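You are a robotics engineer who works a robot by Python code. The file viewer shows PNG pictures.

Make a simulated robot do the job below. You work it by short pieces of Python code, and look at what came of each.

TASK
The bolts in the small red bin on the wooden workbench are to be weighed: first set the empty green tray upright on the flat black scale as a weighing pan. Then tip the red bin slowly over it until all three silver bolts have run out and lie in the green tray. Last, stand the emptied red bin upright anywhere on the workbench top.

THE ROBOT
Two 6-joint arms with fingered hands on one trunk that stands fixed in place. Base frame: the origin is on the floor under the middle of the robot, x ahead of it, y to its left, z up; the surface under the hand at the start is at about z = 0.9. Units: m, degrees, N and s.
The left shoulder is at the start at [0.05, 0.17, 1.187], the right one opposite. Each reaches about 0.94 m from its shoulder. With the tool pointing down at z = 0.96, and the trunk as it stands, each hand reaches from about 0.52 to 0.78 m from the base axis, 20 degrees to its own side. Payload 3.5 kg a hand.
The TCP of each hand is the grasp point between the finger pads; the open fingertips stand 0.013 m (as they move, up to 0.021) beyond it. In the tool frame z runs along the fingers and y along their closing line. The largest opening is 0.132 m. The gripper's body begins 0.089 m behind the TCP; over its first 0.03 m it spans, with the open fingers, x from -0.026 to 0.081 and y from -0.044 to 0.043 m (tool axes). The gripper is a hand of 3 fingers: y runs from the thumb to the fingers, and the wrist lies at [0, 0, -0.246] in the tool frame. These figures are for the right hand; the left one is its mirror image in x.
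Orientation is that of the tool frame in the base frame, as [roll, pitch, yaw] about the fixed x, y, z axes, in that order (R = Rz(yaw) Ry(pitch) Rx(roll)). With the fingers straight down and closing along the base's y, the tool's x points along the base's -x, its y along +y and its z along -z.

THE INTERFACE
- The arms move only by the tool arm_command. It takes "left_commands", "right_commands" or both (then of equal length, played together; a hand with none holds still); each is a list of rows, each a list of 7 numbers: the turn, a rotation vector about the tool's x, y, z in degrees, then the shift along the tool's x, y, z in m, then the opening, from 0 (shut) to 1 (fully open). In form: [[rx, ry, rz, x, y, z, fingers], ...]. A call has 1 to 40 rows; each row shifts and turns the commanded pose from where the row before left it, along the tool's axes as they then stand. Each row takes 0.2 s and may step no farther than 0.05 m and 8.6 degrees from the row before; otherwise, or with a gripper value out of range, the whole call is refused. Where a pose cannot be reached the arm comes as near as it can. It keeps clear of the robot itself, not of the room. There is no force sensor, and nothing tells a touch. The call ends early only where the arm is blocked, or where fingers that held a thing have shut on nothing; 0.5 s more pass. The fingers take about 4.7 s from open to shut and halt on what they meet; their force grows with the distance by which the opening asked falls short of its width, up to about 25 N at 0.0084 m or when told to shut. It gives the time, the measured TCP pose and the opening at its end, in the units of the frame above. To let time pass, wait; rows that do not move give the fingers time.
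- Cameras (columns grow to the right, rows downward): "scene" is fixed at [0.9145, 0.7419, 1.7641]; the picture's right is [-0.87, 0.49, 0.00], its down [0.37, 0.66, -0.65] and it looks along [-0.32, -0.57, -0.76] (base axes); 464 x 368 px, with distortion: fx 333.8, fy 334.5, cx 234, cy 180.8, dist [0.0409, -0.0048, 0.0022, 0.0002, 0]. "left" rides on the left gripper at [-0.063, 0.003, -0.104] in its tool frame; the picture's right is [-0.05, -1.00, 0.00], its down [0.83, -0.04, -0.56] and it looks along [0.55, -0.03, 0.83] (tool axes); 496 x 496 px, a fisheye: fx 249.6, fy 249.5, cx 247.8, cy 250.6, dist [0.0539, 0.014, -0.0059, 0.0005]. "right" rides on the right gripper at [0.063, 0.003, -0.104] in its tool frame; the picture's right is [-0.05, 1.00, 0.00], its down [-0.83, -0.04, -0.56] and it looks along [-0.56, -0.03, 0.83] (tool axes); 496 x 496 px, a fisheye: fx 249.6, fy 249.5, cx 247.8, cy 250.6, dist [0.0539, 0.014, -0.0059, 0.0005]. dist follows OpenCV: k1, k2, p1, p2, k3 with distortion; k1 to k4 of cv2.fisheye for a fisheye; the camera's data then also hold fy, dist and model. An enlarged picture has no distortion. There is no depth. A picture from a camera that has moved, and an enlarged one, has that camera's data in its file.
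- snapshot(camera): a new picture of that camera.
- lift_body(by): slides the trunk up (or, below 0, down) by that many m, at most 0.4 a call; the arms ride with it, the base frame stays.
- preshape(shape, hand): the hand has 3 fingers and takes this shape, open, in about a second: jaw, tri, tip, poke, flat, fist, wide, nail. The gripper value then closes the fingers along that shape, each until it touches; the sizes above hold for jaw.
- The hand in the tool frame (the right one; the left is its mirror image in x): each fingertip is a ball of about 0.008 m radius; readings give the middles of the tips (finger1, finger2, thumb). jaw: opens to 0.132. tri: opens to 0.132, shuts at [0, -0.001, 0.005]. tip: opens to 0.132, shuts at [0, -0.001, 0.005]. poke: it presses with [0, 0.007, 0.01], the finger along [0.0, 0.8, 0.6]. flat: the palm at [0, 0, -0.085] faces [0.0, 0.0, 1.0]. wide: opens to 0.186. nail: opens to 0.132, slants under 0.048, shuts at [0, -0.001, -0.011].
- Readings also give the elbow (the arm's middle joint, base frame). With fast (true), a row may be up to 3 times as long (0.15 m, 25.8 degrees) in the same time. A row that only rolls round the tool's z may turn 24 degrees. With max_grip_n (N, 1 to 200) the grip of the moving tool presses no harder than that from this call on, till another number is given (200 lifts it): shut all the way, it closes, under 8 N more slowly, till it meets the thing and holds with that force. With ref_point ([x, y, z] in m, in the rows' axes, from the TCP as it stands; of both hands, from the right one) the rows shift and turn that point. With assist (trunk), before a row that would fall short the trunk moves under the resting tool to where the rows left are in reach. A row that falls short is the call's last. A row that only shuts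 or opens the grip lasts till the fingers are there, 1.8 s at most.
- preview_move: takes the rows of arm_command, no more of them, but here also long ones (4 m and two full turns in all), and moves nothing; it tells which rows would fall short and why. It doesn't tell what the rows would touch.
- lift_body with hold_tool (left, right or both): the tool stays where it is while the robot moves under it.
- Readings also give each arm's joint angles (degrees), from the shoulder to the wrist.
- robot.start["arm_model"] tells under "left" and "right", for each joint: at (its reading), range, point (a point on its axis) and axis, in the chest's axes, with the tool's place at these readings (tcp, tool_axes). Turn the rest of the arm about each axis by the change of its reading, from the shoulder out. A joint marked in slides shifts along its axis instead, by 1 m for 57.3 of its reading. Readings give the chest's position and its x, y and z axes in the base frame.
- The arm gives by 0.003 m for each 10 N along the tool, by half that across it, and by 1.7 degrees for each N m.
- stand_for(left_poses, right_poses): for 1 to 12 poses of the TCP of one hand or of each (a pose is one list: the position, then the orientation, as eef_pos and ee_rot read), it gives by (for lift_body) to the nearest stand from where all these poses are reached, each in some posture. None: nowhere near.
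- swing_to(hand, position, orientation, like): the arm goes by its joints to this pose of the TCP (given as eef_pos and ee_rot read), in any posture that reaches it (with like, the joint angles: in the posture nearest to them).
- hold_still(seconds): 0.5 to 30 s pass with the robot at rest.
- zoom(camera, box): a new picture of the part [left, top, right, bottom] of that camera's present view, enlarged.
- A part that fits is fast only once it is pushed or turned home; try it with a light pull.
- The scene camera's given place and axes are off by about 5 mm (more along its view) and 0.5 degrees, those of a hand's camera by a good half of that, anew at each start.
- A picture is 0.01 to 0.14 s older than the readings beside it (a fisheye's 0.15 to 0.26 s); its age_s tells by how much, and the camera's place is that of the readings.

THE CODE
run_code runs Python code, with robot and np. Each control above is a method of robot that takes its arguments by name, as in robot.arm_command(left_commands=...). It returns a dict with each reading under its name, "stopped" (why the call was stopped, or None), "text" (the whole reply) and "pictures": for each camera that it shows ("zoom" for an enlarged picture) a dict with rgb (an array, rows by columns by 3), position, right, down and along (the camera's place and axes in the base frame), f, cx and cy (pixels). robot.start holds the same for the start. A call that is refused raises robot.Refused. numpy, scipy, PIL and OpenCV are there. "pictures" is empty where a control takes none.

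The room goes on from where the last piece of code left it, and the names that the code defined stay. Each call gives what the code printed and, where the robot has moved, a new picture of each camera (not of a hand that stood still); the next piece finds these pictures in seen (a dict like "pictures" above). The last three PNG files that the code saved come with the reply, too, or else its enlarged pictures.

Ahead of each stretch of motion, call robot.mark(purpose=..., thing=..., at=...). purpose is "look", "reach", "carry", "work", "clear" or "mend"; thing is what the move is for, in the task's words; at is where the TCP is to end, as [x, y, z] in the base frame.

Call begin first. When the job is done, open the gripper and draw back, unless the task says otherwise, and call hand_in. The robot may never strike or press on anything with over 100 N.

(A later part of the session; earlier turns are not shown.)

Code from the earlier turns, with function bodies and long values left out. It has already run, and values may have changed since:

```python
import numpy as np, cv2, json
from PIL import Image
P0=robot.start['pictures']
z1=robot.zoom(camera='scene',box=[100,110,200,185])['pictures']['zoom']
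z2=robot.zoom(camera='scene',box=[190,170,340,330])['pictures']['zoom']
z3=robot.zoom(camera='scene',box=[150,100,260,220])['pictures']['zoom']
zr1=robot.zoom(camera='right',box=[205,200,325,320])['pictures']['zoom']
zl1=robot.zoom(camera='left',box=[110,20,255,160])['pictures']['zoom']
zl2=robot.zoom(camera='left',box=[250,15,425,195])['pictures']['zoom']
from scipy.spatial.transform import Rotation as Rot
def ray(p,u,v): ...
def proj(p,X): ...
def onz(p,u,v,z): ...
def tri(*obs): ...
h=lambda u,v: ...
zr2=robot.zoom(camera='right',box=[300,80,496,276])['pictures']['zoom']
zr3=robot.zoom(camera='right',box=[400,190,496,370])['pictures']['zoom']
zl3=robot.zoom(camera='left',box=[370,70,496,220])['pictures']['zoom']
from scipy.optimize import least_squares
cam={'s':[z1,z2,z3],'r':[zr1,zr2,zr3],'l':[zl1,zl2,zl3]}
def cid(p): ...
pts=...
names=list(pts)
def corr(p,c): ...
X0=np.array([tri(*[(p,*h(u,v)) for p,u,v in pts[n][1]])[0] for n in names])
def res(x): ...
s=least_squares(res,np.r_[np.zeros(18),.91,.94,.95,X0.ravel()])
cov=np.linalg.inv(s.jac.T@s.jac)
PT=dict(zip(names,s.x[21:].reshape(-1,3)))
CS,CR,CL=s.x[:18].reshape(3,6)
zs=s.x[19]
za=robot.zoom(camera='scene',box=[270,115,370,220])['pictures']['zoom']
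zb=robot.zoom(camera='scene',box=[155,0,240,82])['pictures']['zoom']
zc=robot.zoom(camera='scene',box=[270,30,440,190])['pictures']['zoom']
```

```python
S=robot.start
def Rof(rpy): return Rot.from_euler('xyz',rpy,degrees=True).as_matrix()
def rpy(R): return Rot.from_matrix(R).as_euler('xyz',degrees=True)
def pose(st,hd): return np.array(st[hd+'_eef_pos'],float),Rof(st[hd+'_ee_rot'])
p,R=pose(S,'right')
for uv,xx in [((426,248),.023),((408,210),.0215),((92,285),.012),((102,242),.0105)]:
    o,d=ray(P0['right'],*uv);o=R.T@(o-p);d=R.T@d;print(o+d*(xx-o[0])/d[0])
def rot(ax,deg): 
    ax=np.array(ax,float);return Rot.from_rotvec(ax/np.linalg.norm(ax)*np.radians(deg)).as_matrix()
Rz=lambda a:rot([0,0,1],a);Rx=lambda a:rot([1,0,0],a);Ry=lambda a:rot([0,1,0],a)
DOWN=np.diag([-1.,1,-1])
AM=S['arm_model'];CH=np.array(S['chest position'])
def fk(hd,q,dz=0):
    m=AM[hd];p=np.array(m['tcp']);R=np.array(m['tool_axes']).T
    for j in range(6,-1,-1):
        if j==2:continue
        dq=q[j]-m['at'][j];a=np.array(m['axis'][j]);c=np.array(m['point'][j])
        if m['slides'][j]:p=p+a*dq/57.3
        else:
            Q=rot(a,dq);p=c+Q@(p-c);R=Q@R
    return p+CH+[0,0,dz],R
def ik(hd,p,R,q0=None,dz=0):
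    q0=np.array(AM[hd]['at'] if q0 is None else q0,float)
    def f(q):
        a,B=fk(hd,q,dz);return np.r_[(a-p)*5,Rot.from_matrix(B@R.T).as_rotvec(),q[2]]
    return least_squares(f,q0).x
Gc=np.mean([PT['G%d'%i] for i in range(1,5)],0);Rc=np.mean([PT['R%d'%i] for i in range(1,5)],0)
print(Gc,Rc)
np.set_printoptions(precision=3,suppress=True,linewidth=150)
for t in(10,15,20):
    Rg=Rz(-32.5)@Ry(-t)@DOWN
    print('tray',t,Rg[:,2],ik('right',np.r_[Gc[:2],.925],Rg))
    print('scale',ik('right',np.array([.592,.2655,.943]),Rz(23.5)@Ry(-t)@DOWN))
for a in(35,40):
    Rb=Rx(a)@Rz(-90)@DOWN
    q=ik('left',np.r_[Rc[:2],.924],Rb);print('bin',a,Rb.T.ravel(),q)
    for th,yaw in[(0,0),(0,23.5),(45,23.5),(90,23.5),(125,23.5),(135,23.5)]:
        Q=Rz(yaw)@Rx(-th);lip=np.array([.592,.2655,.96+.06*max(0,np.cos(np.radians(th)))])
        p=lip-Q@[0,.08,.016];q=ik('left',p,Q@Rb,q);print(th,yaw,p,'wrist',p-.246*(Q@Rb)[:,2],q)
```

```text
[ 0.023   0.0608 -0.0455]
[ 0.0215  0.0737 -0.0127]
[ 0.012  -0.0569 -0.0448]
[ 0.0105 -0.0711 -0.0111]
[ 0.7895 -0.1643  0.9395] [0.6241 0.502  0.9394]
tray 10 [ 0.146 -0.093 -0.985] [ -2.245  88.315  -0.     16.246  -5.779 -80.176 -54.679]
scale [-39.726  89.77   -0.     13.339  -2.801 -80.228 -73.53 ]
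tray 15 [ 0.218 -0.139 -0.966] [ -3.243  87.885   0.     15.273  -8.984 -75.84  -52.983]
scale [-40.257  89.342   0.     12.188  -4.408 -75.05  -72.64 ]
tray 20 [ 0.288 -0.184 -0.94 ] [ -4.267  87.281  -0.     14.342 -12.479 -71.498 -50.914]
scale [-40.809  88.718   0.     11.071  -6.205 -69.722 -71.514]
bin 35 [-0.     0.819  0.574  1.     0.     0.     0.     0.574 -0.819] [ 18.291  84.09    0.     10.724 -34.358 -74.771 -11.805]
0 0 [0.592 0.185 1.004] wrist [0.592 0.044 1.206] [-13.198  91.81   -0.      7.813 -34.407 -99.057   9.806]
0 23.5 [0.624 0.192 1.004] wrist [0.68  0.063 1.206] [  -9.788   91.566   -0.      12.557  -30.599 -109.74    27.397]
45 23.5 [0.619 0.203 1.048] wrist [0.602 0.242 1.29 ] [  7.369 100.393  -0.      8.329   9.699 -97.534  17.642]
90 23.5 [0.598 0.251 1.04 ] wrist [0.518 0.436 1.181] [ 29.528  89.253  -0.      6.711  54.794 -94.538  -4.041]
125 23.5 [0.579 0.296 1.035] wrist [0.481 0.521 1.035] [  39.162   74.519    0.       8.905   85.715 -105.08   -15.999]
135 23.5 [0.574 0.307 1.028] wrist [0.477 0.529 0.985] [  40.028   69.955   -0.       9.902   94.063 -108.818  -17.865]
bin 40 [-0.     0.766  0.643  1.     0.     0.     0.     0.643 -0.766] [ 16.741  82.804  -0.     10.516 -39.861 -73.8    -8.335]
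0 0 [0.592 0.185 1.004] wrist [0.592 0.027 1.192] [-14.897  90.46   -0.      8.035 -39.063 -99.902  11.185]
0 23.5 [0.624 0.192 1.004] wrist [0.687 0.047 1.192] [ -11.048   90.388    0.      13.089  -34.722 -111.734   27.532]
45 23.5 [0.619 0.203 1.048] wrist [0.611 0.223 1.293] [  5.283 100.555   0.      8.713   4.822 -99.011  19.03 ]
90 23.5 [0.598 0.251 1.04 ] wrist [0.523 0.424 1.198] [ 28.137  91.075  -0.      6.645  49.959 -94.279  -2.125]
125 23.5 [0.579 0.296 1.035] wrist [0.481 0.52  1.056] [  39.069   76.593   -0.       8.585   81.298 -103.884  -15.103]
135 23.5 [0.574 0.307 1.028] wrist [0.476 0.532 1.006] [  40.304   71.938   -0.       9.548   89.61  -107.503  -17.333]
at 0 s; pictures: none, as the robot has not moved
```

```python
from scipy.spatial.transform import Slerp
from scipy.interpolate import PchipInterpolator, CubicSpline
from math import comb
np.set_printoptions(precision=4,suppress=True,linewidth=150)
st=S
def bez(P):
    P=np.array(P,float);n=len(P)-1
    return lambda s:sum(comb(n,i)*s**i*(1-s)**(n-i)*P[i] for i in range(n+1))
def sm(s,a=0,b=1):
    t=np.clip((s-a)/(b-a),0,1);return t*t*(3-2*t)
def slerp(A,B,t): return A@Rot.from_rotvec(t*Rot.from_matrix(A.T@B).as_rotvec()).as_matrix()
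def sample(fn,dp=.035,da=6.5,n=None,ein=2,eout=3):
    ss=np.linspace(0,1,301);ps=[fn(s) for s in ss]
    c=np.r_[0,np.cumsum([max(np.linalg.norm(b[0]-a[0])/dp,np.degrees(Rot.from_matrix(a[1].T@b[1]).magnitude())/da)+1e-9 for a,b in zip(ps,ps[1:])])]
    def W(n): return np.array([min(1,(i+1)/(ein+1),(n-i)/(eout+1)) for i in range(n)])
    if n is None:
        n=1
        while W(n).sum()<c[-1]:n+=1
    w=np.cumsum(W(n));w=w/w[-1]*c[-1]
    return [fn(s) for s in np.interp(w,c,ss)]
def rows(p,R,poses,g):
    out=[];gs=np.broadcast_to(g,len(poses))
    for (q,Q),gi in zip(poses,gs):
        out.append([*map(float,np.degrees(Rot.from_matrix(R.T@Q).as_rotvec())),*map(float,R.T@(q-p)),float(gi)]);p,R=q,Q
    return out
def show(r):
    print(r['stopped']);print(r['text'])
pr,Rr=pose(st,'right');pl,Rl=pose(st,'left')
Rg=Rz(-32.55)@Ry(-18)@DOWN;pg=np.r_[Gc[:2],.926]
pre=pg-Rg[:,2]*.065
br=bez([pr,pre-Rg[:,2]*.12,pre])
wl=np.array([.615,.495,1.10]);RwL=Rz(-90)@DOWN
bl=bez([pl,[.60,.49,1.17],wl])
PL=sample(lambda s:(bl(s),slerp(Rl,RwL,s)),da=7.5)
PR=sample(lambda s:(br(s),slerp(Rr,Rg,sm(s,-.3,1)/1 if False else s)),n=len(PL))
rl=rows(pl,Rl,PL,1);rr=rows(pr,Rr,PR,1)
print(len(rl));print(robot.preview_move(left_commands=rl,right_commands=rr)['text'])
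```

```text
15
every row is in reach
left fingertips at the last pose, as now bent (base frame): [[0.687, 0.483, 1.097], [0.687, 0.507, 1.097], [0.538, 0.495, 1.098]]
right fingertips at the last pose, as now bent (base frame): [[0.802, -0.085, 0.982], [0.821, -0.097, 0.989], [0.732, -0.217, 0.986]]
at 0 s; pictures: scene
```

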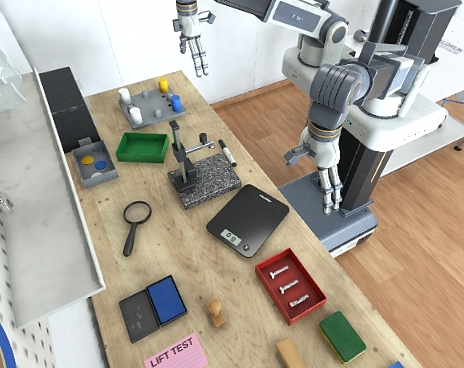

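```python
robot.mark(purpose='reach',thing='green tray',at=pg.tolist())
st=robot.arm_command(left_commands=rl,right_commands=rr);show(st)
print(pre,rpy(Rg),wl,rpy(RwL))
```

```text
None
time: 4.2
left_eef_pos: [0.6135, 0.4945, 1.1036]
left_ee_rot: [-180.0, 0.0, 90.3]
left_gripper_width: 0.1318
left_shape: jaw
left_fingertips: [[-0.0126, 0.0741, 0.0047], [0.0112, 0.0736, 0.0048], [-0.0002, -0.0753, 0.0044]]
left_joint angles: [30.0, 104.1, 0.0, 14.3, 0.0, -104.2, -29.7]
left_elbow: [0.5286, 0.4457, 1.3232]
right_eef_pos: [0.7702, -0.1526, 0.9909]
right_ee_rot: [-180.0, 18.2, 147.5]
right_gripper_width: 0.1319
right_shape: jaw
right_fingertips: [[0.0116, 0.0738, 0.0045], [-0.0122, 0.0738, 0.005], [-0.0009, -0.0748, 0.0038]]
right_joint angles: [-5.1, 93.4, 0.0, 13.6, -11.2, -78.9, -51.7]
right_elbow: [0.6054, -0.12, 1.2206]
left joints allow a turn about the tool's z of: [140.0, -200.0]
right joints allow a turn about the tool's z of: [220.0, -120.0]
trunk travel left (down, up): [-0.672, 0.038]
chest position: [0.0019, 0.0017, 1.1869]
chest axes: [[1.0, 0.0, -0.0011], [0.0, 1.0, -0.0004], [0.0011, 0.0004, 1.0]]
[ 0.7726 -0.1535  0.9878] [-180.     18.    147.45] [0.615 0.495 1.1  ] [-180.    0.   90.]
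at 4 s; pictures: scene, right, left
```

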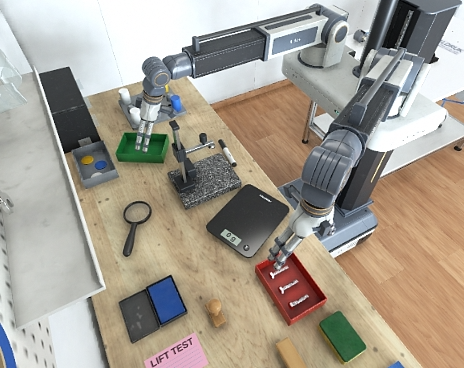

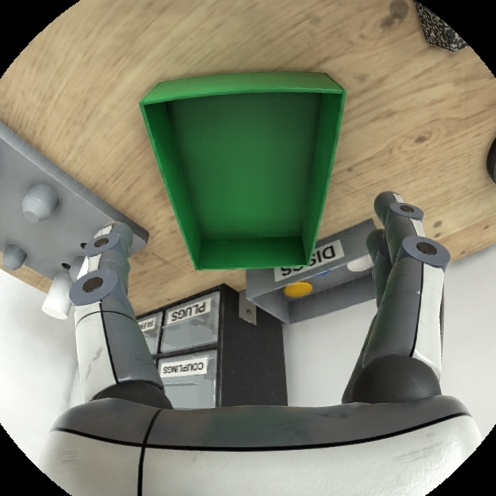

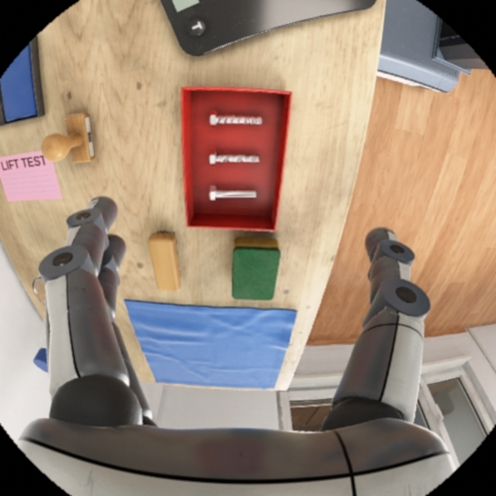

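```python
def box_edges(c,Q,L=.16,Wd=.109,H=.04):
    # c: rim centre, Q: columns = long, wide, up
    k=[c+Q@np.array([a*L/2,b*Wd/2,0]) for a,b in[(1,1),(1,-1),(-1,-1),(-1,1)]]
    E=[(k[i],k[(i+1)%4]) for i in range(4)]
    E+=[(a-Q[:,2]*H,b-Q[:,2]*H) for a,b in E]+[(a,a-Q[:,2]*H) for a in k]
    return E
def overlay(p,E,name,sc=2):
    im=np.array(Image.fromarray(p['rgb']).resize((p['rgb'].shape[1]*sc,p['rgb'].shape[0]*sc),Image.BICUBIC))
    for a,b in E:
        uv=proj(p,np.linspace(a,b,14))
        for u,v in uv:
            if abs(u)<5000 and abs(v)<5000: cv2.circle(im,(int(round((u+.5)*sc-.5)),int(round((v+.5)*sc-.5))),1,(0,0,255),-1)
    Image.fromarray(im).save(name)
P1=dict(seen)
overlay(seen['right'],box_edges(Gc,Rz(-32.55)),'o1.png')
overlay(seen['left'],box_edges(Rc,Rz(90)),'o2.png')
```

```text
at 4 s; pictures: o1.png, o2.png
```

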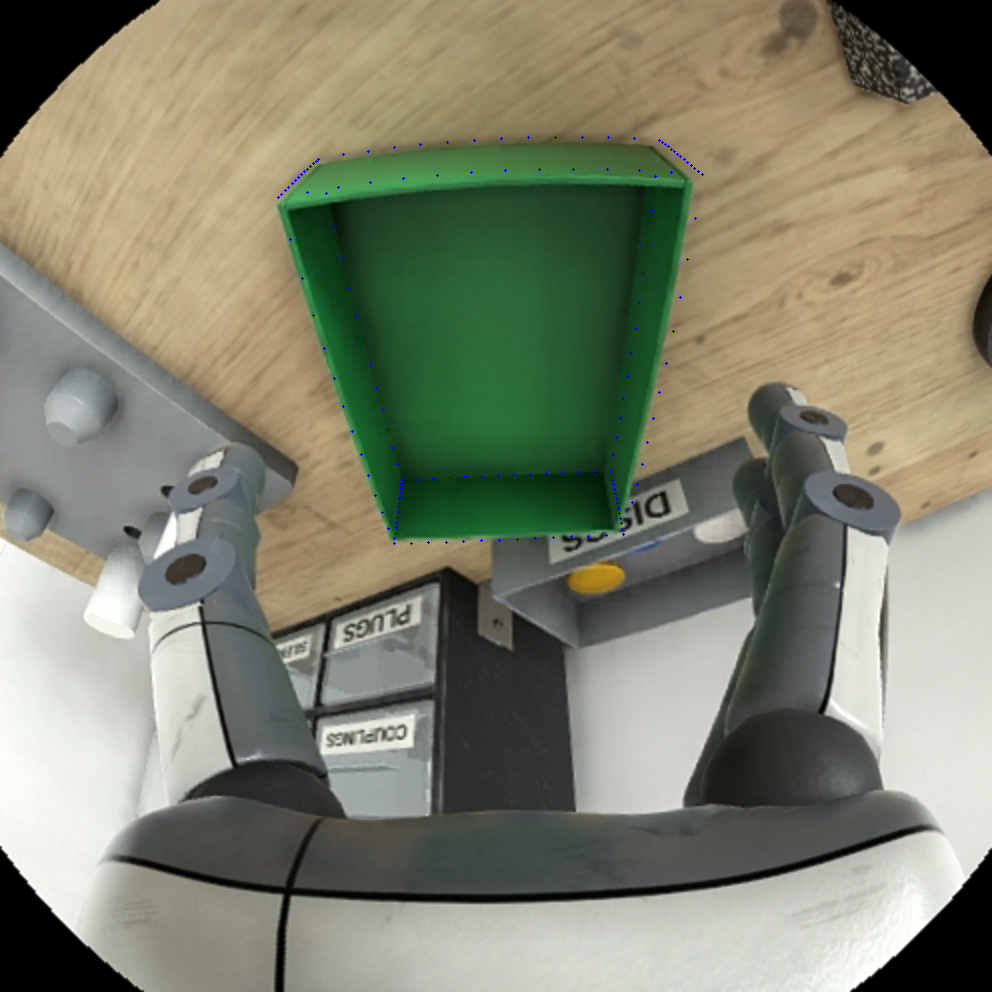

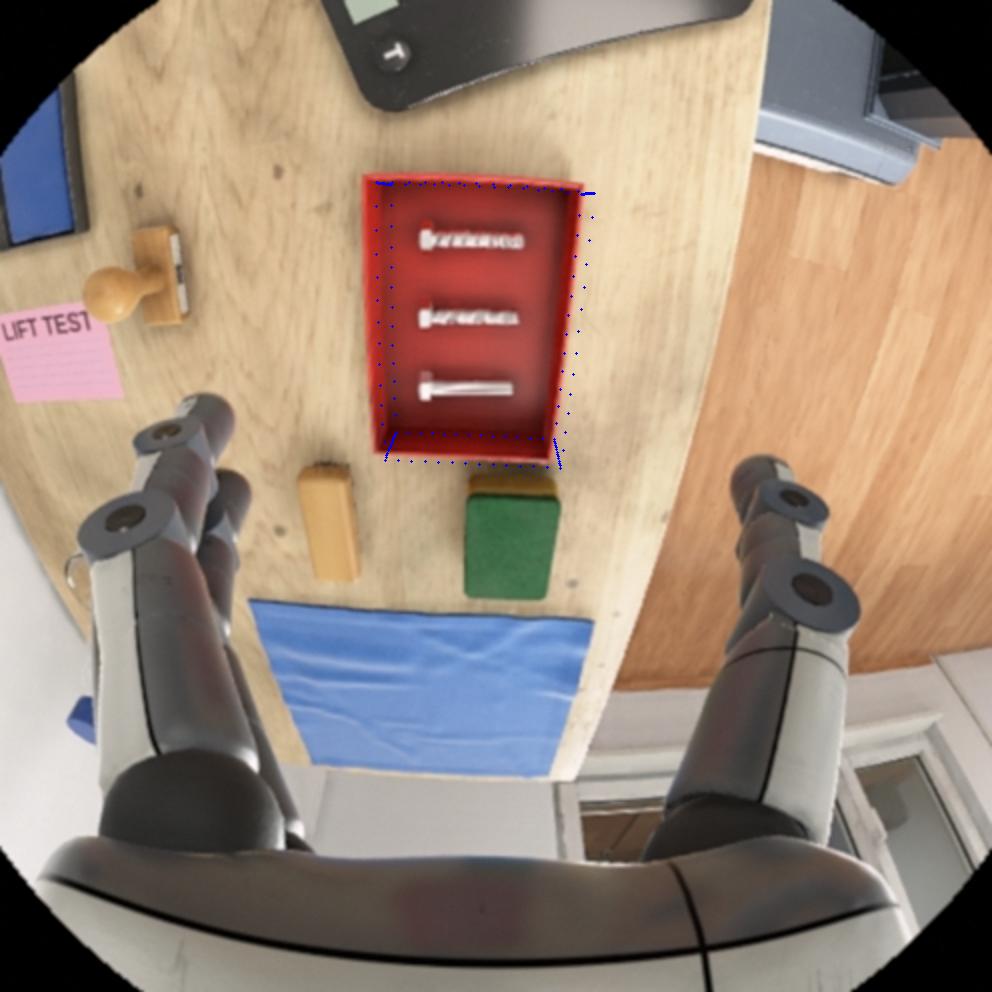

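```python
zl4=robot.zoom(camera='left',box=[130,0,370,240])['pictures']['zoom']
zr4=robot.zoom(camera='right',box=[130,55,355,280])['pictures']['zoom']
for i,z in enumerate([zl4,zr4]):
    print({a:(b if a!='rgb' else b.shape) for a,b in z.items()})
    Image.fromarray(z['rgb']).resize((992,992),Image.BICUBIC).save(f'h{i}.png')
ims=[]
for hd in('left','right'):
    p,R=pose(st,hd);pic=P1[hd]
    tips=[p+R@np.array(t) for t in st[hd+'_fingertips']];uv=proj(pic,tips);print(hd,uv)
    for c in (uv[:2].mean(0),uv[2]):
        x0,y0=int(c[0]-50),int(c[1]-50);print(x0,y0)
        im=np.array(Image.fromarray(pic['rgb'][y0:y0+100,x0:x0+100]).resize((500,500),Image.BICUBIC))
        for t in tips:
            d=t-pic['position'];d/=np.linalg.norm(d);a=np.cross(d,[0,0,1.]);a/=np.linalg.norm(a);b=np.cross(d,a)
            for u,v in proj(pic,[t+.008*(a*np.cos(w)+b*np.sin(w)) for w in np.linspace(0,6.28,30)]):
                cv2.circle(im,(int((u-x0+.5)*5),int((v-y0+.5)*5)),1,(255,0,0),-1)
        ims.append(im)
Image.fromarray(np.vstack([np.hstack(ims[:2]),np.hstack(ims[2:])])).save('tips.png')
```

```text
{'position': array([0.6184, 0.4313, 1.2074]), 'right': array([-0.9983, -0.0567,  0.0017]), 'down': array([-0.0463,  0.8309,  0.5543]), 'along': array([-0.0329,  0.5534, -0.8322]), 'f': 328.8, 'cx': 242.4, 'cy': 509.7, 'age_s': 0.228, 'rgb': (496, 496, 3)}
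{'position': array([ 0.694 , -0.1014,  1.0693]), 'right': array([0.5778, 0.8161, 0.0156]), 'down': array([ 0.4963, -0.3664,  0.787 ]), 'along': array([ 0.6479, -0.447 , -0.6167]), 'f': 424.0, 'cx': 261.2, 'cy': 438.2, 'age_s': 0.235, 'rgb': (496, 496, 3)}
left [[107.5165 209.8605]
 [117.8338 248.3988]
 [384.816  242.9865]]
62 179
334 192
right [[391.6932 211.0562]
 [381.5225 249.0135]
 [114.0756 244.5772]]
336 180
64 194
at 4 s; pictures: h0.png, h1.png, tips.png
```

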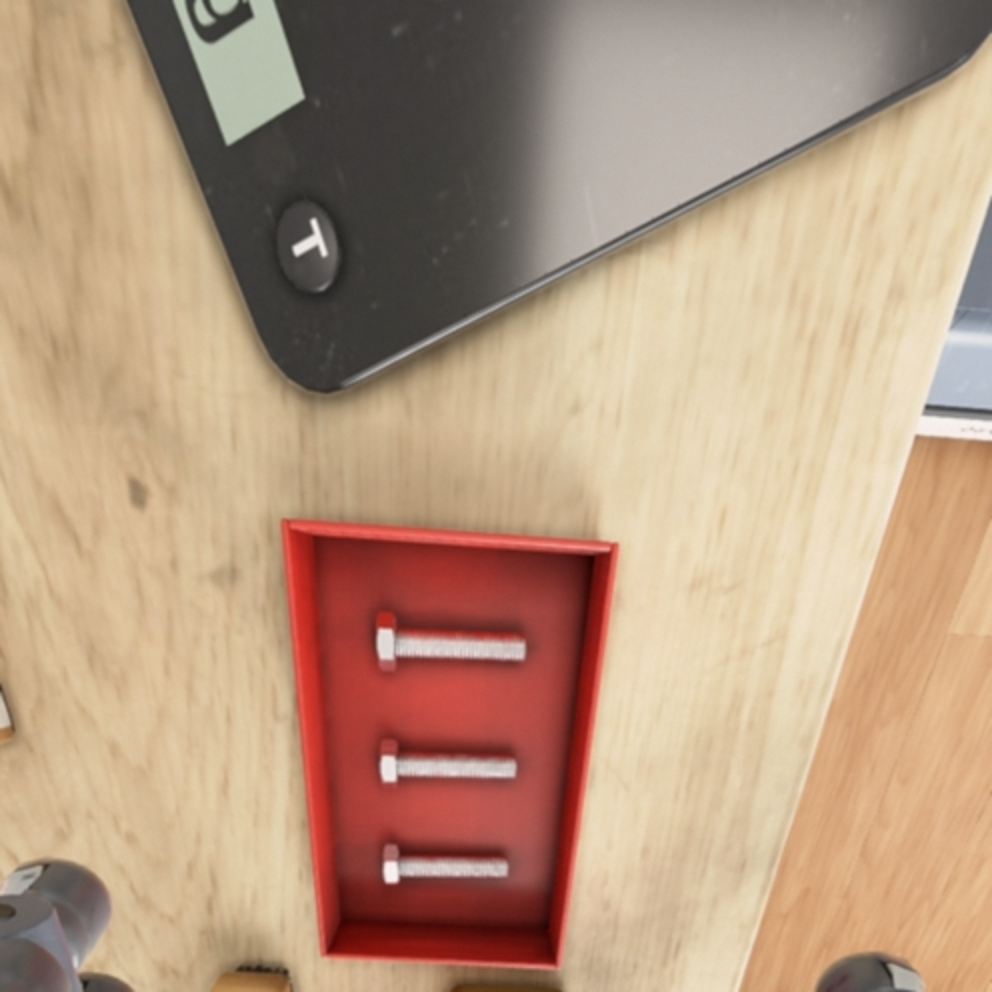

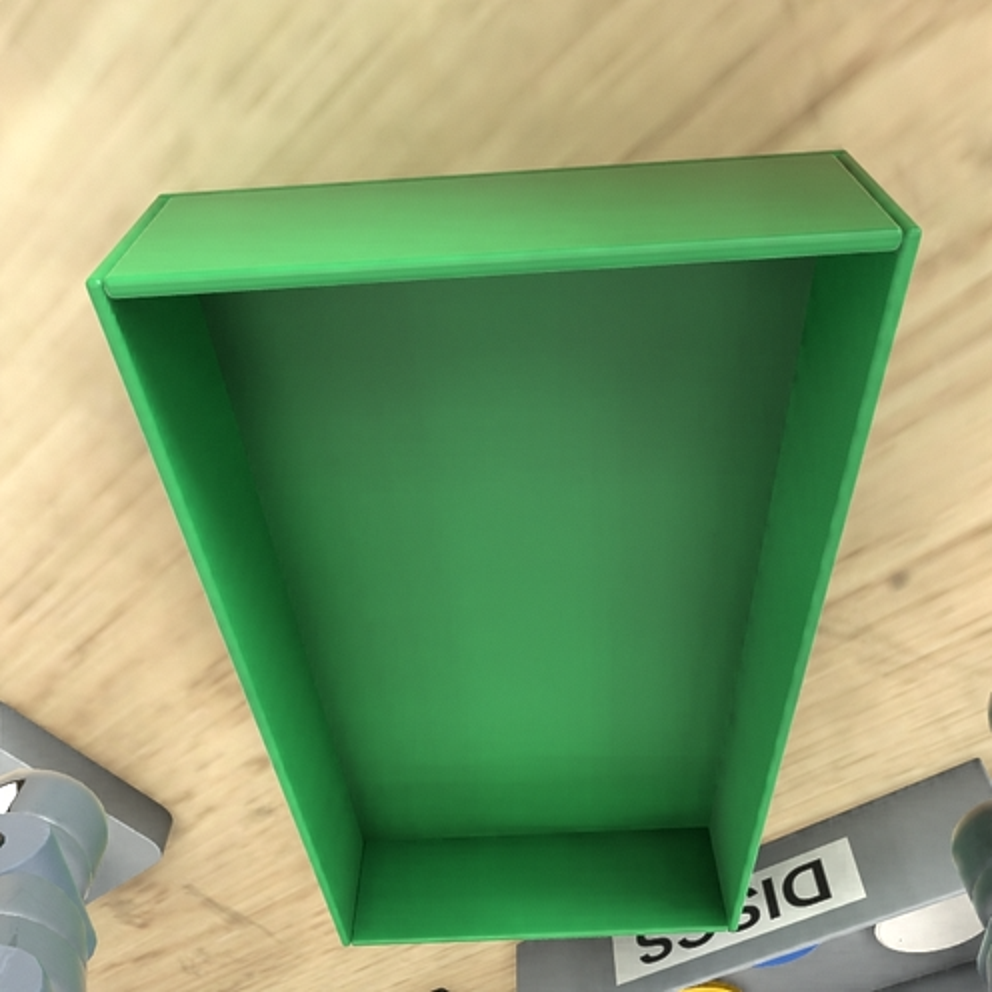

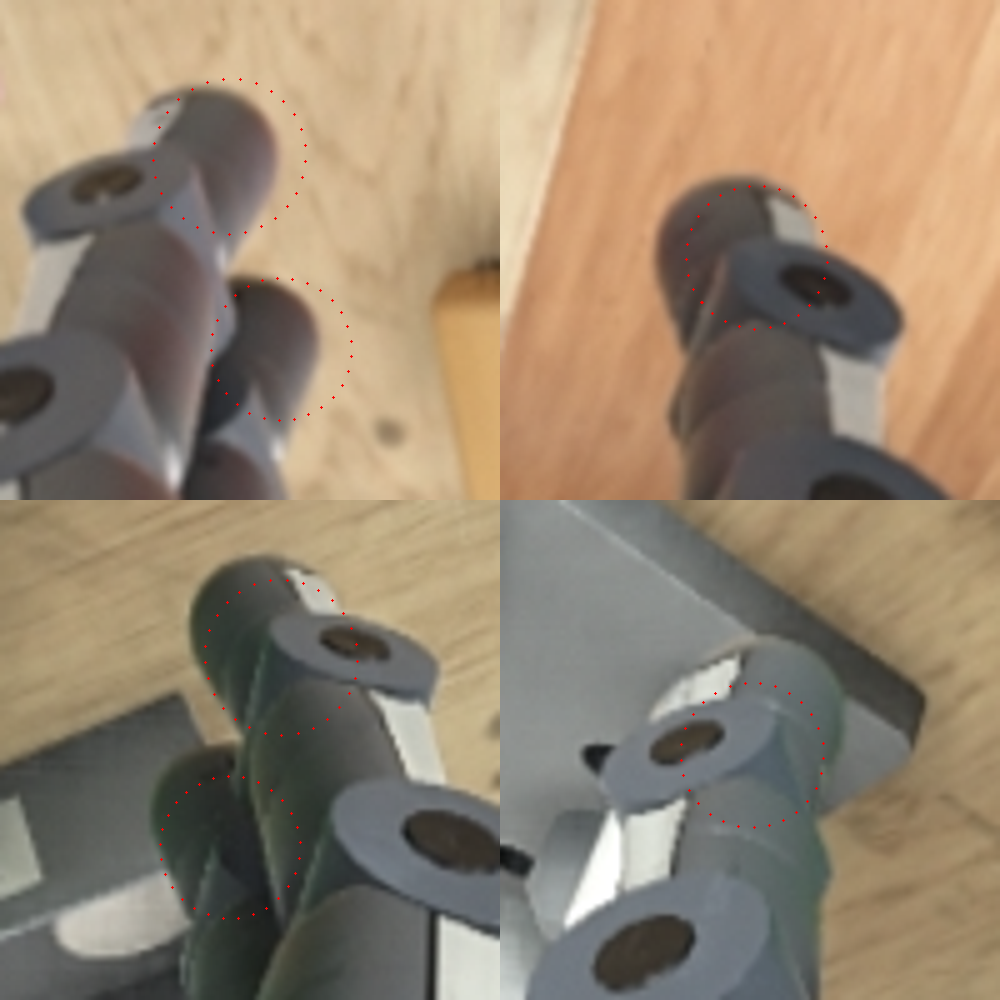

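```python
cam={'s':[z1,z2,z3],'r':[zr1,zr2,zr3,zr4,P1['right']],'l':[zl1,zl2,zl3,zl4,P1['left']]}
add={'R1':(zl4,282,519),'R2':(zl4,619,543),'R3':(zl4,560,969),'R4':(zl4,321,956),'K2':(zl4,138,492),'D3':(zl4,304,96),'D4':(zl4,227,145),'T':(zl4,310,243),
'G1':(zr4,87,283),'G2':(zr4,921,229),'G3':(zr4,738,932),'G4':(zr4,343,947),'G1b':(zr4,161,194),'G2b':(zr4,845,150)}
for k,v in add.items(): pts[k][1].append(v)
def corr(p,c):
    q=dict(p);A=np.stack([p['right'],p['down'],p['along']],1);B=A@Rot.from_rotvec(c[3:]).as_matrix()
    q['position']=np.array(p['position'])+A@c[:3]
    q['right'],q['down'],q['along']=B.T
    return q
known=[]
for hd,uvs in(('left',[(101.9,211.1),(111.4,248),(379.8,242.6)]),('right',[(389.3,206.1),(379.7,243),(116.7,236.6)])):
    p,R=pose(st,hd)
    for t,uv in zip(st[hd+'_fingertips'],uvs): known.append((P1[hd],uv,p+R@np.array(t)))
def view(p):
    for i,g in enumerate([[zr1,zr2,zr3],[zr4],[zl1,zl2,zl3],[zl4]]):
        if any(p is q for q in g):return i
def res(x):
    C={'s':x[0:6],'r':x[6:12],'l':x[12:18]};Z={'t':x[18],'s':x[19],'r':x[20]};V=x[21:45].reshape(4,6);X=x[45:].reshape(-1,3);r=[]
    for k,s in(('s',1),('r',.6),('l',.6)):
        r+=list(C[k][:3]/(np.array([.004,.004,.007])*s))+list(C[k][3:]/np.radians(.45*s))
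    for v in V:r+=list(v[:3]/.0006)+list(v[3:]/np.radians(.12))
    for n,Xi in zip(names,X):
        g,obs=pts[n]
        if g:r.append((Xi[2]-Z[g])/0.0003)
        for p,u,v in obs:
            c=C[cid(p)]+(V[view(p)] if view(p) is not None else 0)
            o,d=ray(corr(p,c),*h(u,v));w=Xi-o
            r+=list((w-d*(w@d))/0.0005)
    for p,uv,Xi in known:
        o,d=ray(corr(p,C[cid(p)]),*uv);w=Xi-o;r+=list((w-d*(w@d))/0.0006)
    return np.array(r)
s=least_squares(res,np.r_[np.zeros(18),.9,.918,.94,np.zeros(24),np.array([PT[n] for n in names]).ravel()])
print(s.cost,s.x[:18].reshape(3,6),s.x[18:21],s.x[21:45].reshape(4,6))
cov=np.linalg.inv(s.jac.T@s.jac);print(np.sqrt(np.diag(cov))[18:21])
PT=dict(zip(names,s.x[45:].reshape(-1,3)))
for n in names:print(n,PT[n])
CS,CR,CL=s.x[:18].reshape(3,6);zt,zs,zrim=s.x[18:21]
SC=np.array([onz(corr(zl2,CL),*h(*uv),zs) for uv in [(612,193),(122,435),(243,975),(595,862)]]);print(SC,SC.mean(0))
for a,b in ['12','23','34','41']:
    for k in 'GR':
        d=PT[k+b]-PT[k+a];print(k,a,b,np.linalg.norm(d),np.degrees(np.arctan2(d[1],d[0])))
for i in range(4):
    d=SC[(i+1)%4]-SC[i];print(np.linalg.norm(d),np.degrees(np.arctan2(d[1],d[0])))
Gc=np.mean([PT['G%d'%i] for i in range(1,5)],0);Rc=np.mean([PT['R%d'%i] for i in range(1,5)],0);print(Gc,Rc)
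```

```text
31.71310341875368 [[-0.0051  0.0043  0.0049 -0.0067 -0.0052 -0.0044]
 [-0.0002  0.0034 -0.0026 -0.001  -0.0002 -0.0006]
 [ 0.0036 -0.0004  0.0001 -0.0034  0.0003  0.0014]] [0.9038 0.922  0.9432] [[-0.0002  0.0001 -0.0001  0.0004 -0.0005  0.0008]
 [ 0.0004 -0.0004 -0.      0.0003  0.0007  0.0004]
 [ 0.0002  0.0004 -0.0005 -0.0009 -0.0004  0.0002]
 [ 0.0001 -0.0002  0.0002 -0.      0.0005 -0.0001]]
[0.0009 0.0009 0.0008]
K1 [0.5043 0.0996 0.9036]
K2 [0.7403 0.412  0.9037]
K3 [0.8382 0.4121 0.9038]
D1 [0.7138 0.2801 0.9221]
D2 [0.692  0.2713 0.9219]
D3 [0.6683 0.3263 0.9219]
D4 [0.6904 0.3359 0.9222]
T [0.6688 0.3534 0.9247]
G1 [ 0.6945 -0.1682  0.9434]
G2 [ 0.7518 -0.0777  0.9433]
G3 [ 0.8857 -0.1626  0.9433]
G4 [ 0.8274 -0.2537  0.943 ]
G2b [ 0.7521 -0.078   0.9039]
G1b [ 0.6944 -0.1685  0.9038]
R1 [0.6797 0.4183 0.9432]
R2 [0.5714 0.4186 0.9431]
R3 [0.5714 0.5774 0.9431]
R4 [0.68   0.5766 0.9432]
R1b [0.6795 0.4183 0.904 ]
P1 [0.5645 0.1428 0.9323]
W [0.7491 0.1308 0.9367]
A [0.6242 0.0753 1.0739]
[[0.7442 0.2372 0.922 ]
 [0.6802 0.3879 0.922 ]
 [0.4824 0.3058 0.922 ]
 [0.5454 0.1501 0.922 ]] [0.613  0.2702 0.922 ]
G 1 2 0.10711985952380271 57.693586361153145
R 1 2 0.10834994934883996 179.8407288106717
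G 2 3 0.15857139806537013 -32.39471679889742
R 2 3 0.15884989655583634 89.9674795693991
G 3 4 0.1081238915418272 -122.62946074854851
R 3 4 0.10859911322639867 -0.4543462416940061
G 4 1 0.15796699617212506 147.2414225026148
R 4 1 0.15829026098064772 -90.1217584459559
0.16376953577652065 112.99519388565041
0.21416685157512982 -157.44048886715916
0.1679237105498525 -67.9700647923134
0.2170039490554904 23.65576539724435
[ 0.7898 -0.1656  0.9432] [0.6256 0.4977 0.9432]
at 4 s; pictures: none, as the robot has not moved
```

```python
pr,Rr=pose(st,'right');pg=np.r_[Gc[:2],.928]
robot.mark(purpose='reach',thing='green tray',at=pg.tolist())
PR=sample(lambda s:(pr+(pg-pr)*s,slerp(Rr,Rg,s)),dp=.018,ein=1,eout=2)
rr=rows(pr,Rr,PR,1)+[[0,0,0,0,0,0,.72]]
st=robot.arm_command(right_commands=rr,max_grip_n=15);show(st);print(pg)
```

```text
None
time: 6.8
left_eef_pos: [0.6136, 0.4945, 1.1035]
left_ee_rot: [-180.0, 0.0, 90.3]
left_gripper_width: 0.1318
left_shape: jaw
left_fingertips: [[-0.0126, 0.0741, 0.0047], [0.0112, 0.0736, 0.0048], [-0.0002, -0.0753, 0.0044]]
left_joint angles: [30.0, 104.1, 0.0, 14.3, 0.0, -104.2, -29.7]
left_elbow: [0.5286, 0.4457, 1.3232]
right_eef_pos: [0.7899, -0.1661, 0.9271]
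right_ee_rot: [-179.9, 18.2, 147.5]
right_gripper_width: 0.1073
right_shape: jaw
right_fingertips: [[0.0118, 0.0602, 0.0045], [-0.0117, 0.0604, 0.0061], [-0.0002, -0.0621, 0.0047]]
right_joint angles: [-3.8, 87.8, 0.0, 14.7, -11.1, -73.3, -52.0]
right_elbow: [0.6278, -0.1354, 1.1686]
right joints allow a turn about the tool's z of: [220.0, -120.0]
trunk travel left (down, up): [-0.672, 0.038]
chest position: [0.0019, 0.0017, 1.1869]
chest axes: [[1.0, 0.0, -0.0011], [0.0, 1.0, -0.0004], [0.0011, 0.0004, 1.0]]
[ 0.7898 -0.1656  0.928 ]
at 7 s; pictures: scene, right
```

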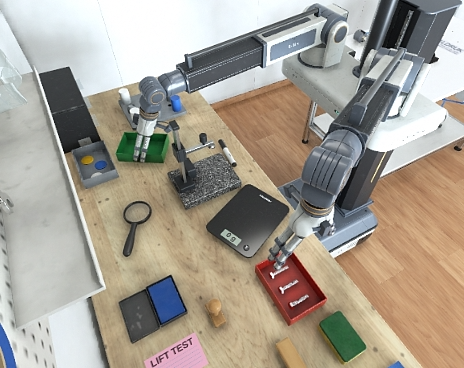

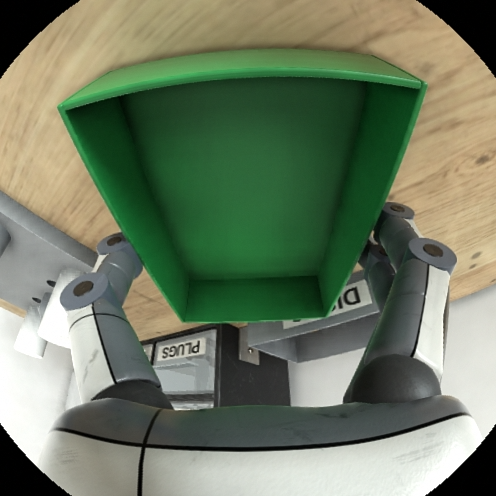

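```python
P2=dict(seen)
pr,Rr=pose(st,'right');pG,RG=pr.copy(),Rr.copy()
QT=Rz(-32.5)
tray_t=np.array([Rr.T@(x-pr) for a,b in box_edges(Gc,QT) for x in np.linspace(a,b,9)])
hand_t=np.array([[x,y,z] for x in(-.025,.025) for y in(-.078,.078) for z in(.013,-.02,-.05)]+[[.085,0,-.1],[.085,0,-.125]]+[[x,y,z] for x in(-.05,.05) for y in(-.05,.05) for z in(-.12,-.2,-.29)])
def dbox(X,lo,hi): return np.linalg.norm(np.maximum(0,np.maximum(np.array(lo)-X,X-np.array(hi))),axis=1).min()
OB={'col':([.705,.045,.9],[.755,.095,1.187]),'garm':([.612,.052,1.04],[.73,.088,1.113]),'granite':([.56,0,.9],[.765,.145,.935])}
ps=np.array([.5964,.2632,pr[2]+zs-zt]);Rs=Rz(55.5)@Rr
above=ps+[0,0,.018]
b=bez([pr,pr+[0,0,.17],[.60,-.17,1.17],[.40,.0,1.17],[.48,.21,1.13],above+[0,0,.13],above])
PR=sample(lambda s:(b(s),Rz(55.5*sm(s,.1,.85))@Rr),dp=.036)
for p,R in PR:
    X=p+np.vstack([tray_t,hand_t])@R.T
    print(p,{k:round(dbox(X,*v),3) for k,v in OB.items()},round(np.linalg.norm(p-.246*R[:,2]-[.05,-.17,1.187]),3))
rr=rows(pr,Rr,PR,.72);print(len(rr),robot.preview_move(right_commands=rr)['text'])
```

```text
[ 0.7895 -0.1661  0.9389] {'col': np.float64(0.095), 'garm': np.float64(0.117), 'granite': np.float64(0.077)} 0.677
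[ 0.7863 -0.166   0.9624] {'col': np.float64(0.101), 'garm': np.float64(0.119), 'granite': np.float64(0.077)} 0.673
[ 0.7753 -0.1651  0.996 ] {'col': np.float64(0.109), 'garm': np.float64(0.129), 'granite': np.float64(0.084)} 0.664
[ 0.7574 -0.1622  1.0265] {'col': np.float64(0.107), 'garm': np.float64(0.125), 'granite': np.float64(0.099)} 0.649
[ 0.7345 -0.1566  1.053 ] {'col': np.float64(0.113), 'garm': np.float64(0.12), 'granite': np.float64(0.116)} 0.63
[ 0.7084 -0.1478  1.0753] {'col': np.float64(0.106), 'garm': np.float64(0.112), 'granite': np.float64(0.131)} 0.608
[ 0.6805 -0.1358  1.0937] {'col': np.float64(0.096), 'garm': np.float64(0.102), 'granite': np.float64(0.144)} 0.584
[ 0.6523 -0.1203  1.1087] {'col': np.float64(0.094), 'garm': np.float64(0.089), 'granite': np.float64(0.154)} 0.561
[ 0.6245 -0.1016  1.1204] {'col': np.float64(0.088), 'garm': np.float64(0.072), 'granite': np.float64(0.163)} 0.539
[ 0.5982 -0.0794  1.1293] {'col': np.float64(0.081), 'garm': np.float64(0.052), 'granite': np.float64(0.171)} 0.519
[ 0.5742 -0.0541  1.1355] {'col': np.float64(0.076), 'garm': np.float64(0.041), 'granite': np.float64(0.177)} 0.503
[ 0.5532 -0.0257  1.139 ] {'col': np.float64(0.071), 'garm': np.float64(0.029), 'granite': np.float64(0.18)} 0.491
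[0.536  0.0053 1.14  ] {'col': np.float64(0.086), 'garm': np.float64(0.003), 'granite': np.float64(0.181)} 0.485
[0.5235 0.0384 1.1384] {'col': np.float64(0.102), 'garm': np.float64(0.009), 'granite': np.float64(0.18)} 0.485
[0.5161 0.0729 1.1342] {'col': np.float64(0.106), 'garm': np.float64(0.014), 'granite': np.float64(0.175)} 0.49
[0.5144 0.1077 1.1274] {'col': np.float64(0.103), 'garm': np.float64(0.01), 'granite': np.float64(0.169)} 0.501
[0.5181 0.1416 1.118 ] {'col': np.float64(0.097), 'garm': np.float64(0.021), 'granite': np.float64(0.159)} 0.518
[0.527  0.1737 1.1056] {'col': np.float64(0.1), 'garm': np.float64(0.04), 'granite': np.float64(0.147)} 0.537
[0.5403 0.2026 1.0899] {'col': np.float64(0.111), 'garm': np.float64(0.055), 'granite': np.float64(0.131)} 0.56
[0.5565 0.2272 1.0701] {'col': np.float64(0.117), 'garm': np.float64(0.074), 'granite': np.float64(0.114)} 0.582
[0.5735 0.246  1.0454] {'col': np.float64(0.117), 'garm': np.float64(0.083), 'granite': np.float64(0.093)} 0.602
[0.5877 0.2578 1.0153] {'col': np.float64(0.119), 'garm': np.float64(0.088), 'granite': np.float64(0.069)} 0.617
[0.5943 0.2621 0.9899] {'col': np.float64(0.119), 'garm': np.float64(0.091), 'granite': np.float64(0.051)} 0.622
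[0.5962 0.2631 0.9722] {'col': np.float64(0.119), 'garm': np.float64(0.095), 'granite': np.float64(0.042)} 0.624
[0.5964 0.2632 0.9634] {'col': np.float64(0.119), 'garm': np.float64(0.098), 'granite': np.float64(0.04)} 0.624
25 every row is in reach
right fingertips at the last pose, as now bent (base frame): [[0.564, 0.315, 0.958], [0.585, 0.324, 0.964], [0.622, 0.207, 0.961]]
at 7 s; pictures: scene
```

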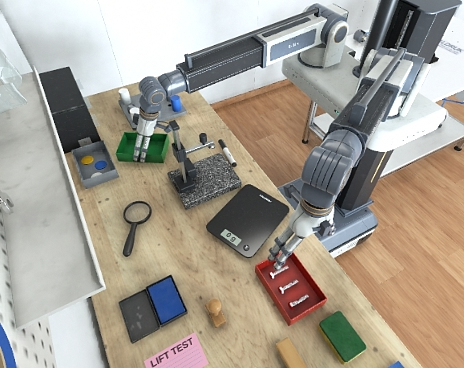

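```python
b=bez([pr,pr+[0,0,.15],[.53,-.19,1.11],[.35,.0,1.13],[.44,.26,1.10],above+[0,0,.11],above])
PR=sample(lambda s:(b(s),Rz(55.5*sm(s,.1,.85))@Rr),dp=.036)
for p,R in PR:
    X=p+np.vstack([tray_t,hand_t])@R.T
    print(p,[float(round(dbox(X,*v),3)) for k,v in OB.items()],round(np.linalg.norm(p-.246*R[:,2]-[.05,-.17,1.187]),3))
rr=rows(pr,Rr,PR,.72);print(len(rr),robot.preview_move(right_commands=rr)['text'])
```

```text
[ 0.7892 -0.1662  0.939 ] [0.095, 0.117, 0.077] 0.676
[ 0.7834 -0.1664  0.9622] [0.101, 0.119, 0.077] 0.67
[ 0.7652 -0.166   0.9928] [0.11, 0.128, 0.084] 0.653
[ 0.7394 -0.1635  1.0175] [0.112, 0.126, 0.095] 0.63
[ 0.71   -0.158   1.0372] [0.116, 0.121, 0.105] 0.603
[ 0.679  -0.1495  1.053 ] [0.109, 0.114, 0.113] 0.574
[ 0.6477 -0.1376  1.0659] [0.111, 0.102, 0.119] 0.546
[ 0.617  -0.1224  1.0764] [0.111, 0.087, 0.124] 0.518
[ 0.5876 -0.1038  1.0849] [0.107, 0.076, 0.13] 0.493
[ 0.5602 -0.0818  1.0917] [0.112, 0.066, 0.135] 0.472
[ 0.5355 -0.0563  1.0967] [0.104, 0.05, 0.138] 0.455
[ 0.5142 -0.0277  1.1002] [0.108, 0.04, 0.141] 0.444
[0.4973 0.0038 1.102 ] [0.123, 0.031, 0.143] 0.439
[0.4852 0.0375 1.1021] [0.14, 0.047, 0.143] 0.441
[0.4788 0.0727 1.1004] [0.144, 0.052, 0.142] 0.45
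[0.4783 0.1083 1.0969] [0.14, 0.047, 0.138] 0.465
[0.484  0.1433 1.0913] [0.132, 0.043, 0.132] 0.486
[0.4956 0.1762 1.0833] [0.129, 0.064, 0.124] 0.51
[0.5126 0.2058 1.0726] [0.132, 0.071, 0.115] 0.538
[0.5342 0.2305 1.0584] [0.137, 0.083, 0.105] 0.566
[0.5582 0.249  1.0393] [0.13, 0.093, 0.088] 0.592
[0.5806 0.2597 1.0137] [0.124, 0.092, 0.068] 0.612
[0.5923 0.2627 0.9898] [0.121, 0.092, 0.052] 0.621
[0.596  0.2632 0.9723] [0.12, 0.095, 0.042] 0.624
[0.5964 0.2632 0.9634] [0.119, 0.098, 0.04] 0.624
25 every row is in reach
right fingertips at the last pose, as now bent (base frame): [[0.564, 0.315, 0.958], [0.585, 0.324, 0.964], [0.622, 0.207, 0.961]]
at 7 s; pictures: scene
```

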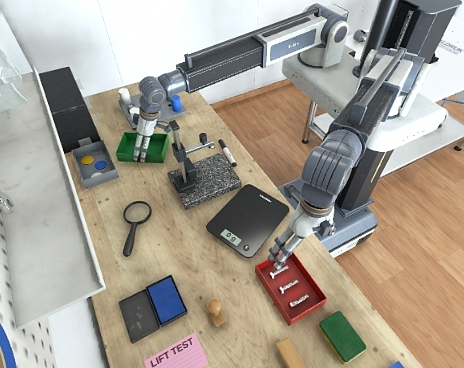

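```python
robot.mark(purpose='carry',thing='green tray',at=ps.tolist())
st=robot.arm_command(right_commands=rr);show(st);print(above,rpy(Rs))
```

```text
None
time: 13.0
left_eef_pos: [0.6137, 0.4962, 1.1019]
left_ee_rot: [-179.9, 0.0, 90.3]
left_gripper_width: 0.1318
left_shape: jaw
left_fingertips: [[-0.0126, 0.0741, 0.0047], [0.0112, 0.0736, 0.0048], [-0.0002, -0.0753, 0.0044]]
left_joint angles: [30.0, 104.1, 0.0, 14.3, 0.0, -104.2, -29.7]
left_elbow: [0.5286, 0.4457, 1.3232]
right_eef_pos: [0.5973, 0.2625, 0.9658]
right_ee_rot: [179.9, 18.0, -157.1]
right_gripper_width: 0.1046
right_shape: jaw
right_fingertips: [[0.0118, 0.0602, 0.0045], [-0.0117, 0.0604, 0.0056], [-0.0007, -0.0615, 0.0034]]
right_joint angles: [-40.2, 91.3, 0.0, 11.6, -5.3, -74.0, -72.1]
right_elbow: [0.4507, 0.1665, 1.2001]
right joints allow a turn about the tool's z of: [240.0, -100.0]
trunk travel left (down, up): [-0.672, 0.038]
chest position: [0.0015, 0.0002, 1.1862]
chest axes: [[1.0, 0.0, -0.001], [0.0, 1.0, -0.0009], [0.001, 0.0009, 1.0]]
[0.5964 0.2632 0.9634] [-179.9   18.2 -157. ]
at 13 s; pictures: scene, right
```

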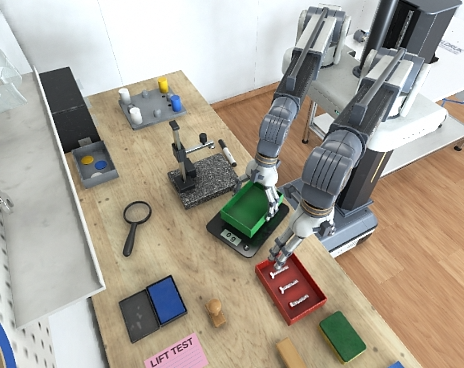

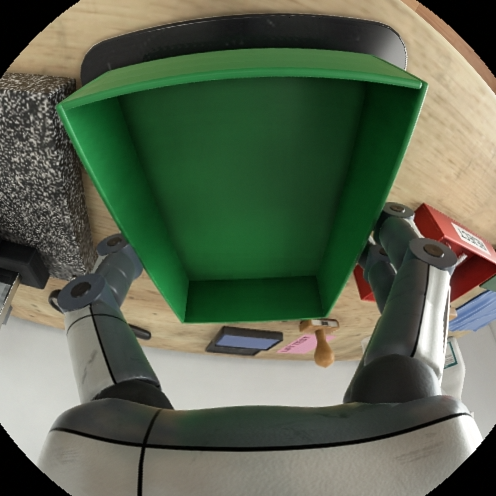

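```python
pr,Rr=pose(st,'right')
PR=sample(lambda s:(pr+(ps-pr)*s,slerp(Rr,Rs,s)),dp=.007,ein=1,eout=2)
st=robot.arm_command(right_commands=rows(pr,Rr,PR,.72));show(st);print(ps)
def zs_(cam,box,name,sc=2):
    z=robot.zoom(camera=cam,box=box)['pictures']['zoom']
    Image.fromarray(z['rgb']).resize((z['rgb'].shape[1]*sc,z['rgb'].shape[0]*sc),Image.BICUBIC).save(name);return z
zz=zs_('scene',[195,170,305,265],'z0.png')
```

```text
None
time: 14.5
left_eef_pos: [0.6137, 0.4962, 1.1019]
left_ee_rot: [-180.0, 0.0, 90.3]
left_gripper_width: 0.1318
left_shape: jaw
left_fingertips: [[-0.0126, 0.0741, 0.0047], [0.0112, 0.0736, 0.0048], [-0.0002, -0.0753, 0.0044]]
left_joint angles: [30.0, 104.1, 0.0, 14.3, 0.0, -104.2, -29.7]
left_elbow: [0.5286, 0.4457, 1.3232]
right_eef_pos: [0.5961, 0.2653, 0.9454]
right_ee_rot: [179.9, 18.0, -157.1]
right_gripper_width: 0.105
right_shape: jaw
right_fingertips: [[0.0118, 0.0602, 0.0045], [-0.0113, 0.0601, 0.006], [-0.0007, -0.0615, 0.0034]]
right_joint angles: [-40.4, 89.4, 0.0, 11.6, -5.5, -72.1, -71.6]
right_elbow: [0.4475, 0.1685, 1.1826]
right joints allow a turn about the tool's z of: [240.0, -100.0]
trunk travel left (down, up): [-0.672, 0.038]
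chest position: [0.0015, 0.0003, 1.1862]
chest axes: [[1.0, 0.0, -0.001], [0.0, 1.0, -0.001], [0.001, 0.001, 1.0]]
[0.5964 0.2632 0.9454]
at 15 s; pictures: scene, right, z0.png
```

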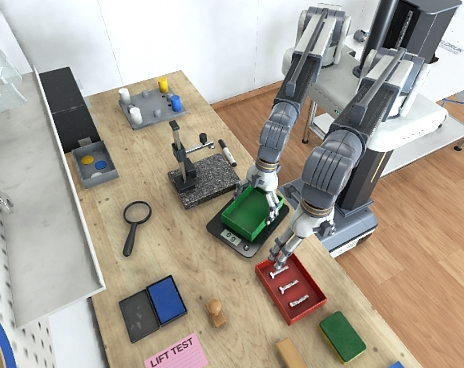

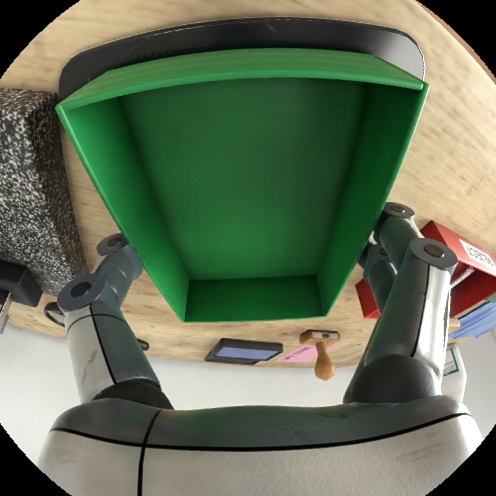

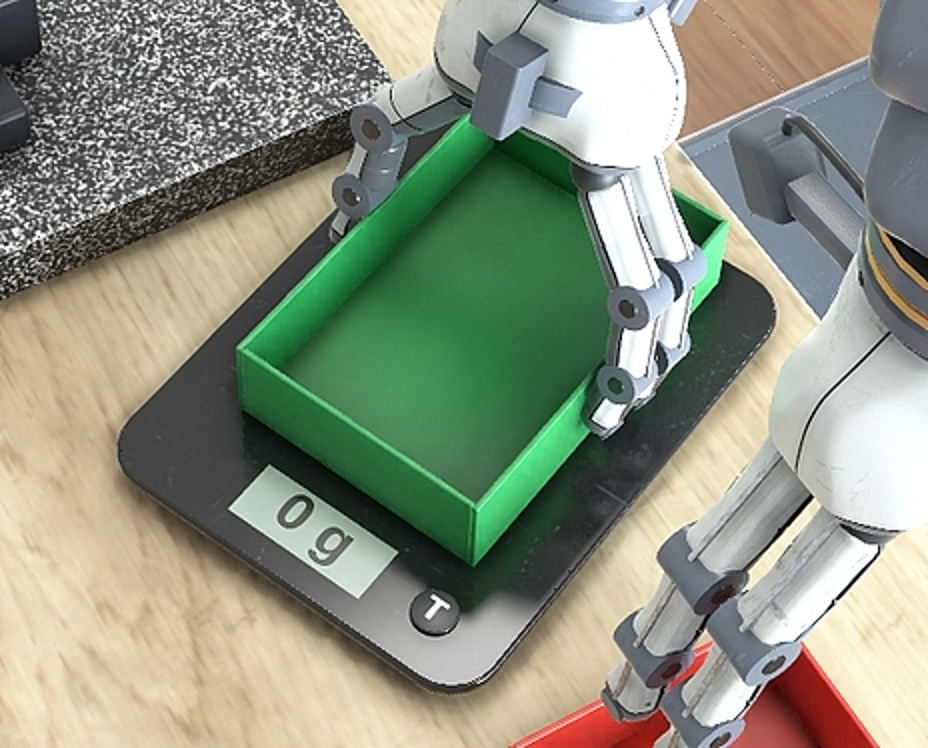

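```python
P3=dict(seen)
cR=corr(P3['right'],CR);cL=corr(zl2,CL)
u=np.array([np.cos(np.radians(23)),np.sin(np.radians(23)),0]);v=np.array([-u[1],u[0],0]);c0=SC.mean(0)
for z in(.918,.920,.922,.924):
    print(z,'near edge R',[round((onz(cR,*q,z)-c0)@u,4) for q in[(160,28),(250,17.5),(330,19)]],'L',[round((onz(cL,*h(*q),z)-c0)@u,4) for q in[(300,959),(550,876)]],'r0',[round((onz(corr(zr2,CR),*h(*q),z)-c0)@u,4) for q in[(600,419),(900,286)]])
zq=zs_('right',[50,0,430,130],'h0.png')
zz=zs_('scene',[205,205,265,260],'z0.png')
```

```text
0.918 near edge R [np.float64(-0.1093), np.float64(-0.1091), np.float64(-0.1093)] L [np.float64(-0.1098), np.float64(-0.1104)] r0 [np.float64(-0.1082), np.float64(-0.1085)]
0.92 near edge R [np.float64(-0.1093), np.float64(-0.1092), np.float64(-0.1093)] L [np.float64(-0.1089), np.float64(-0.1096)] r0 [np.float64(-0.1091), np.float64(-0.1094)]
0.922 near edge R [np.float64(-0.1094), np.float64(-0.1092), np.float64(-0.1093)] L [np.float64(-0.1081), np.float64(-0.1087)] r0 [np.float64(-0.11), np.float64(-0.1103)]
0.924 near edge R [np.float64(-0.1094), np.float64(-0.1092), np.float64(-0.1094)] L [np.float64(-0.1072), np.float64(-0.1078)] r0 [np.float64(-0.1109), np.float64(-0.1111)]
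at 15 s; pictures: h0.png, z0.png
```

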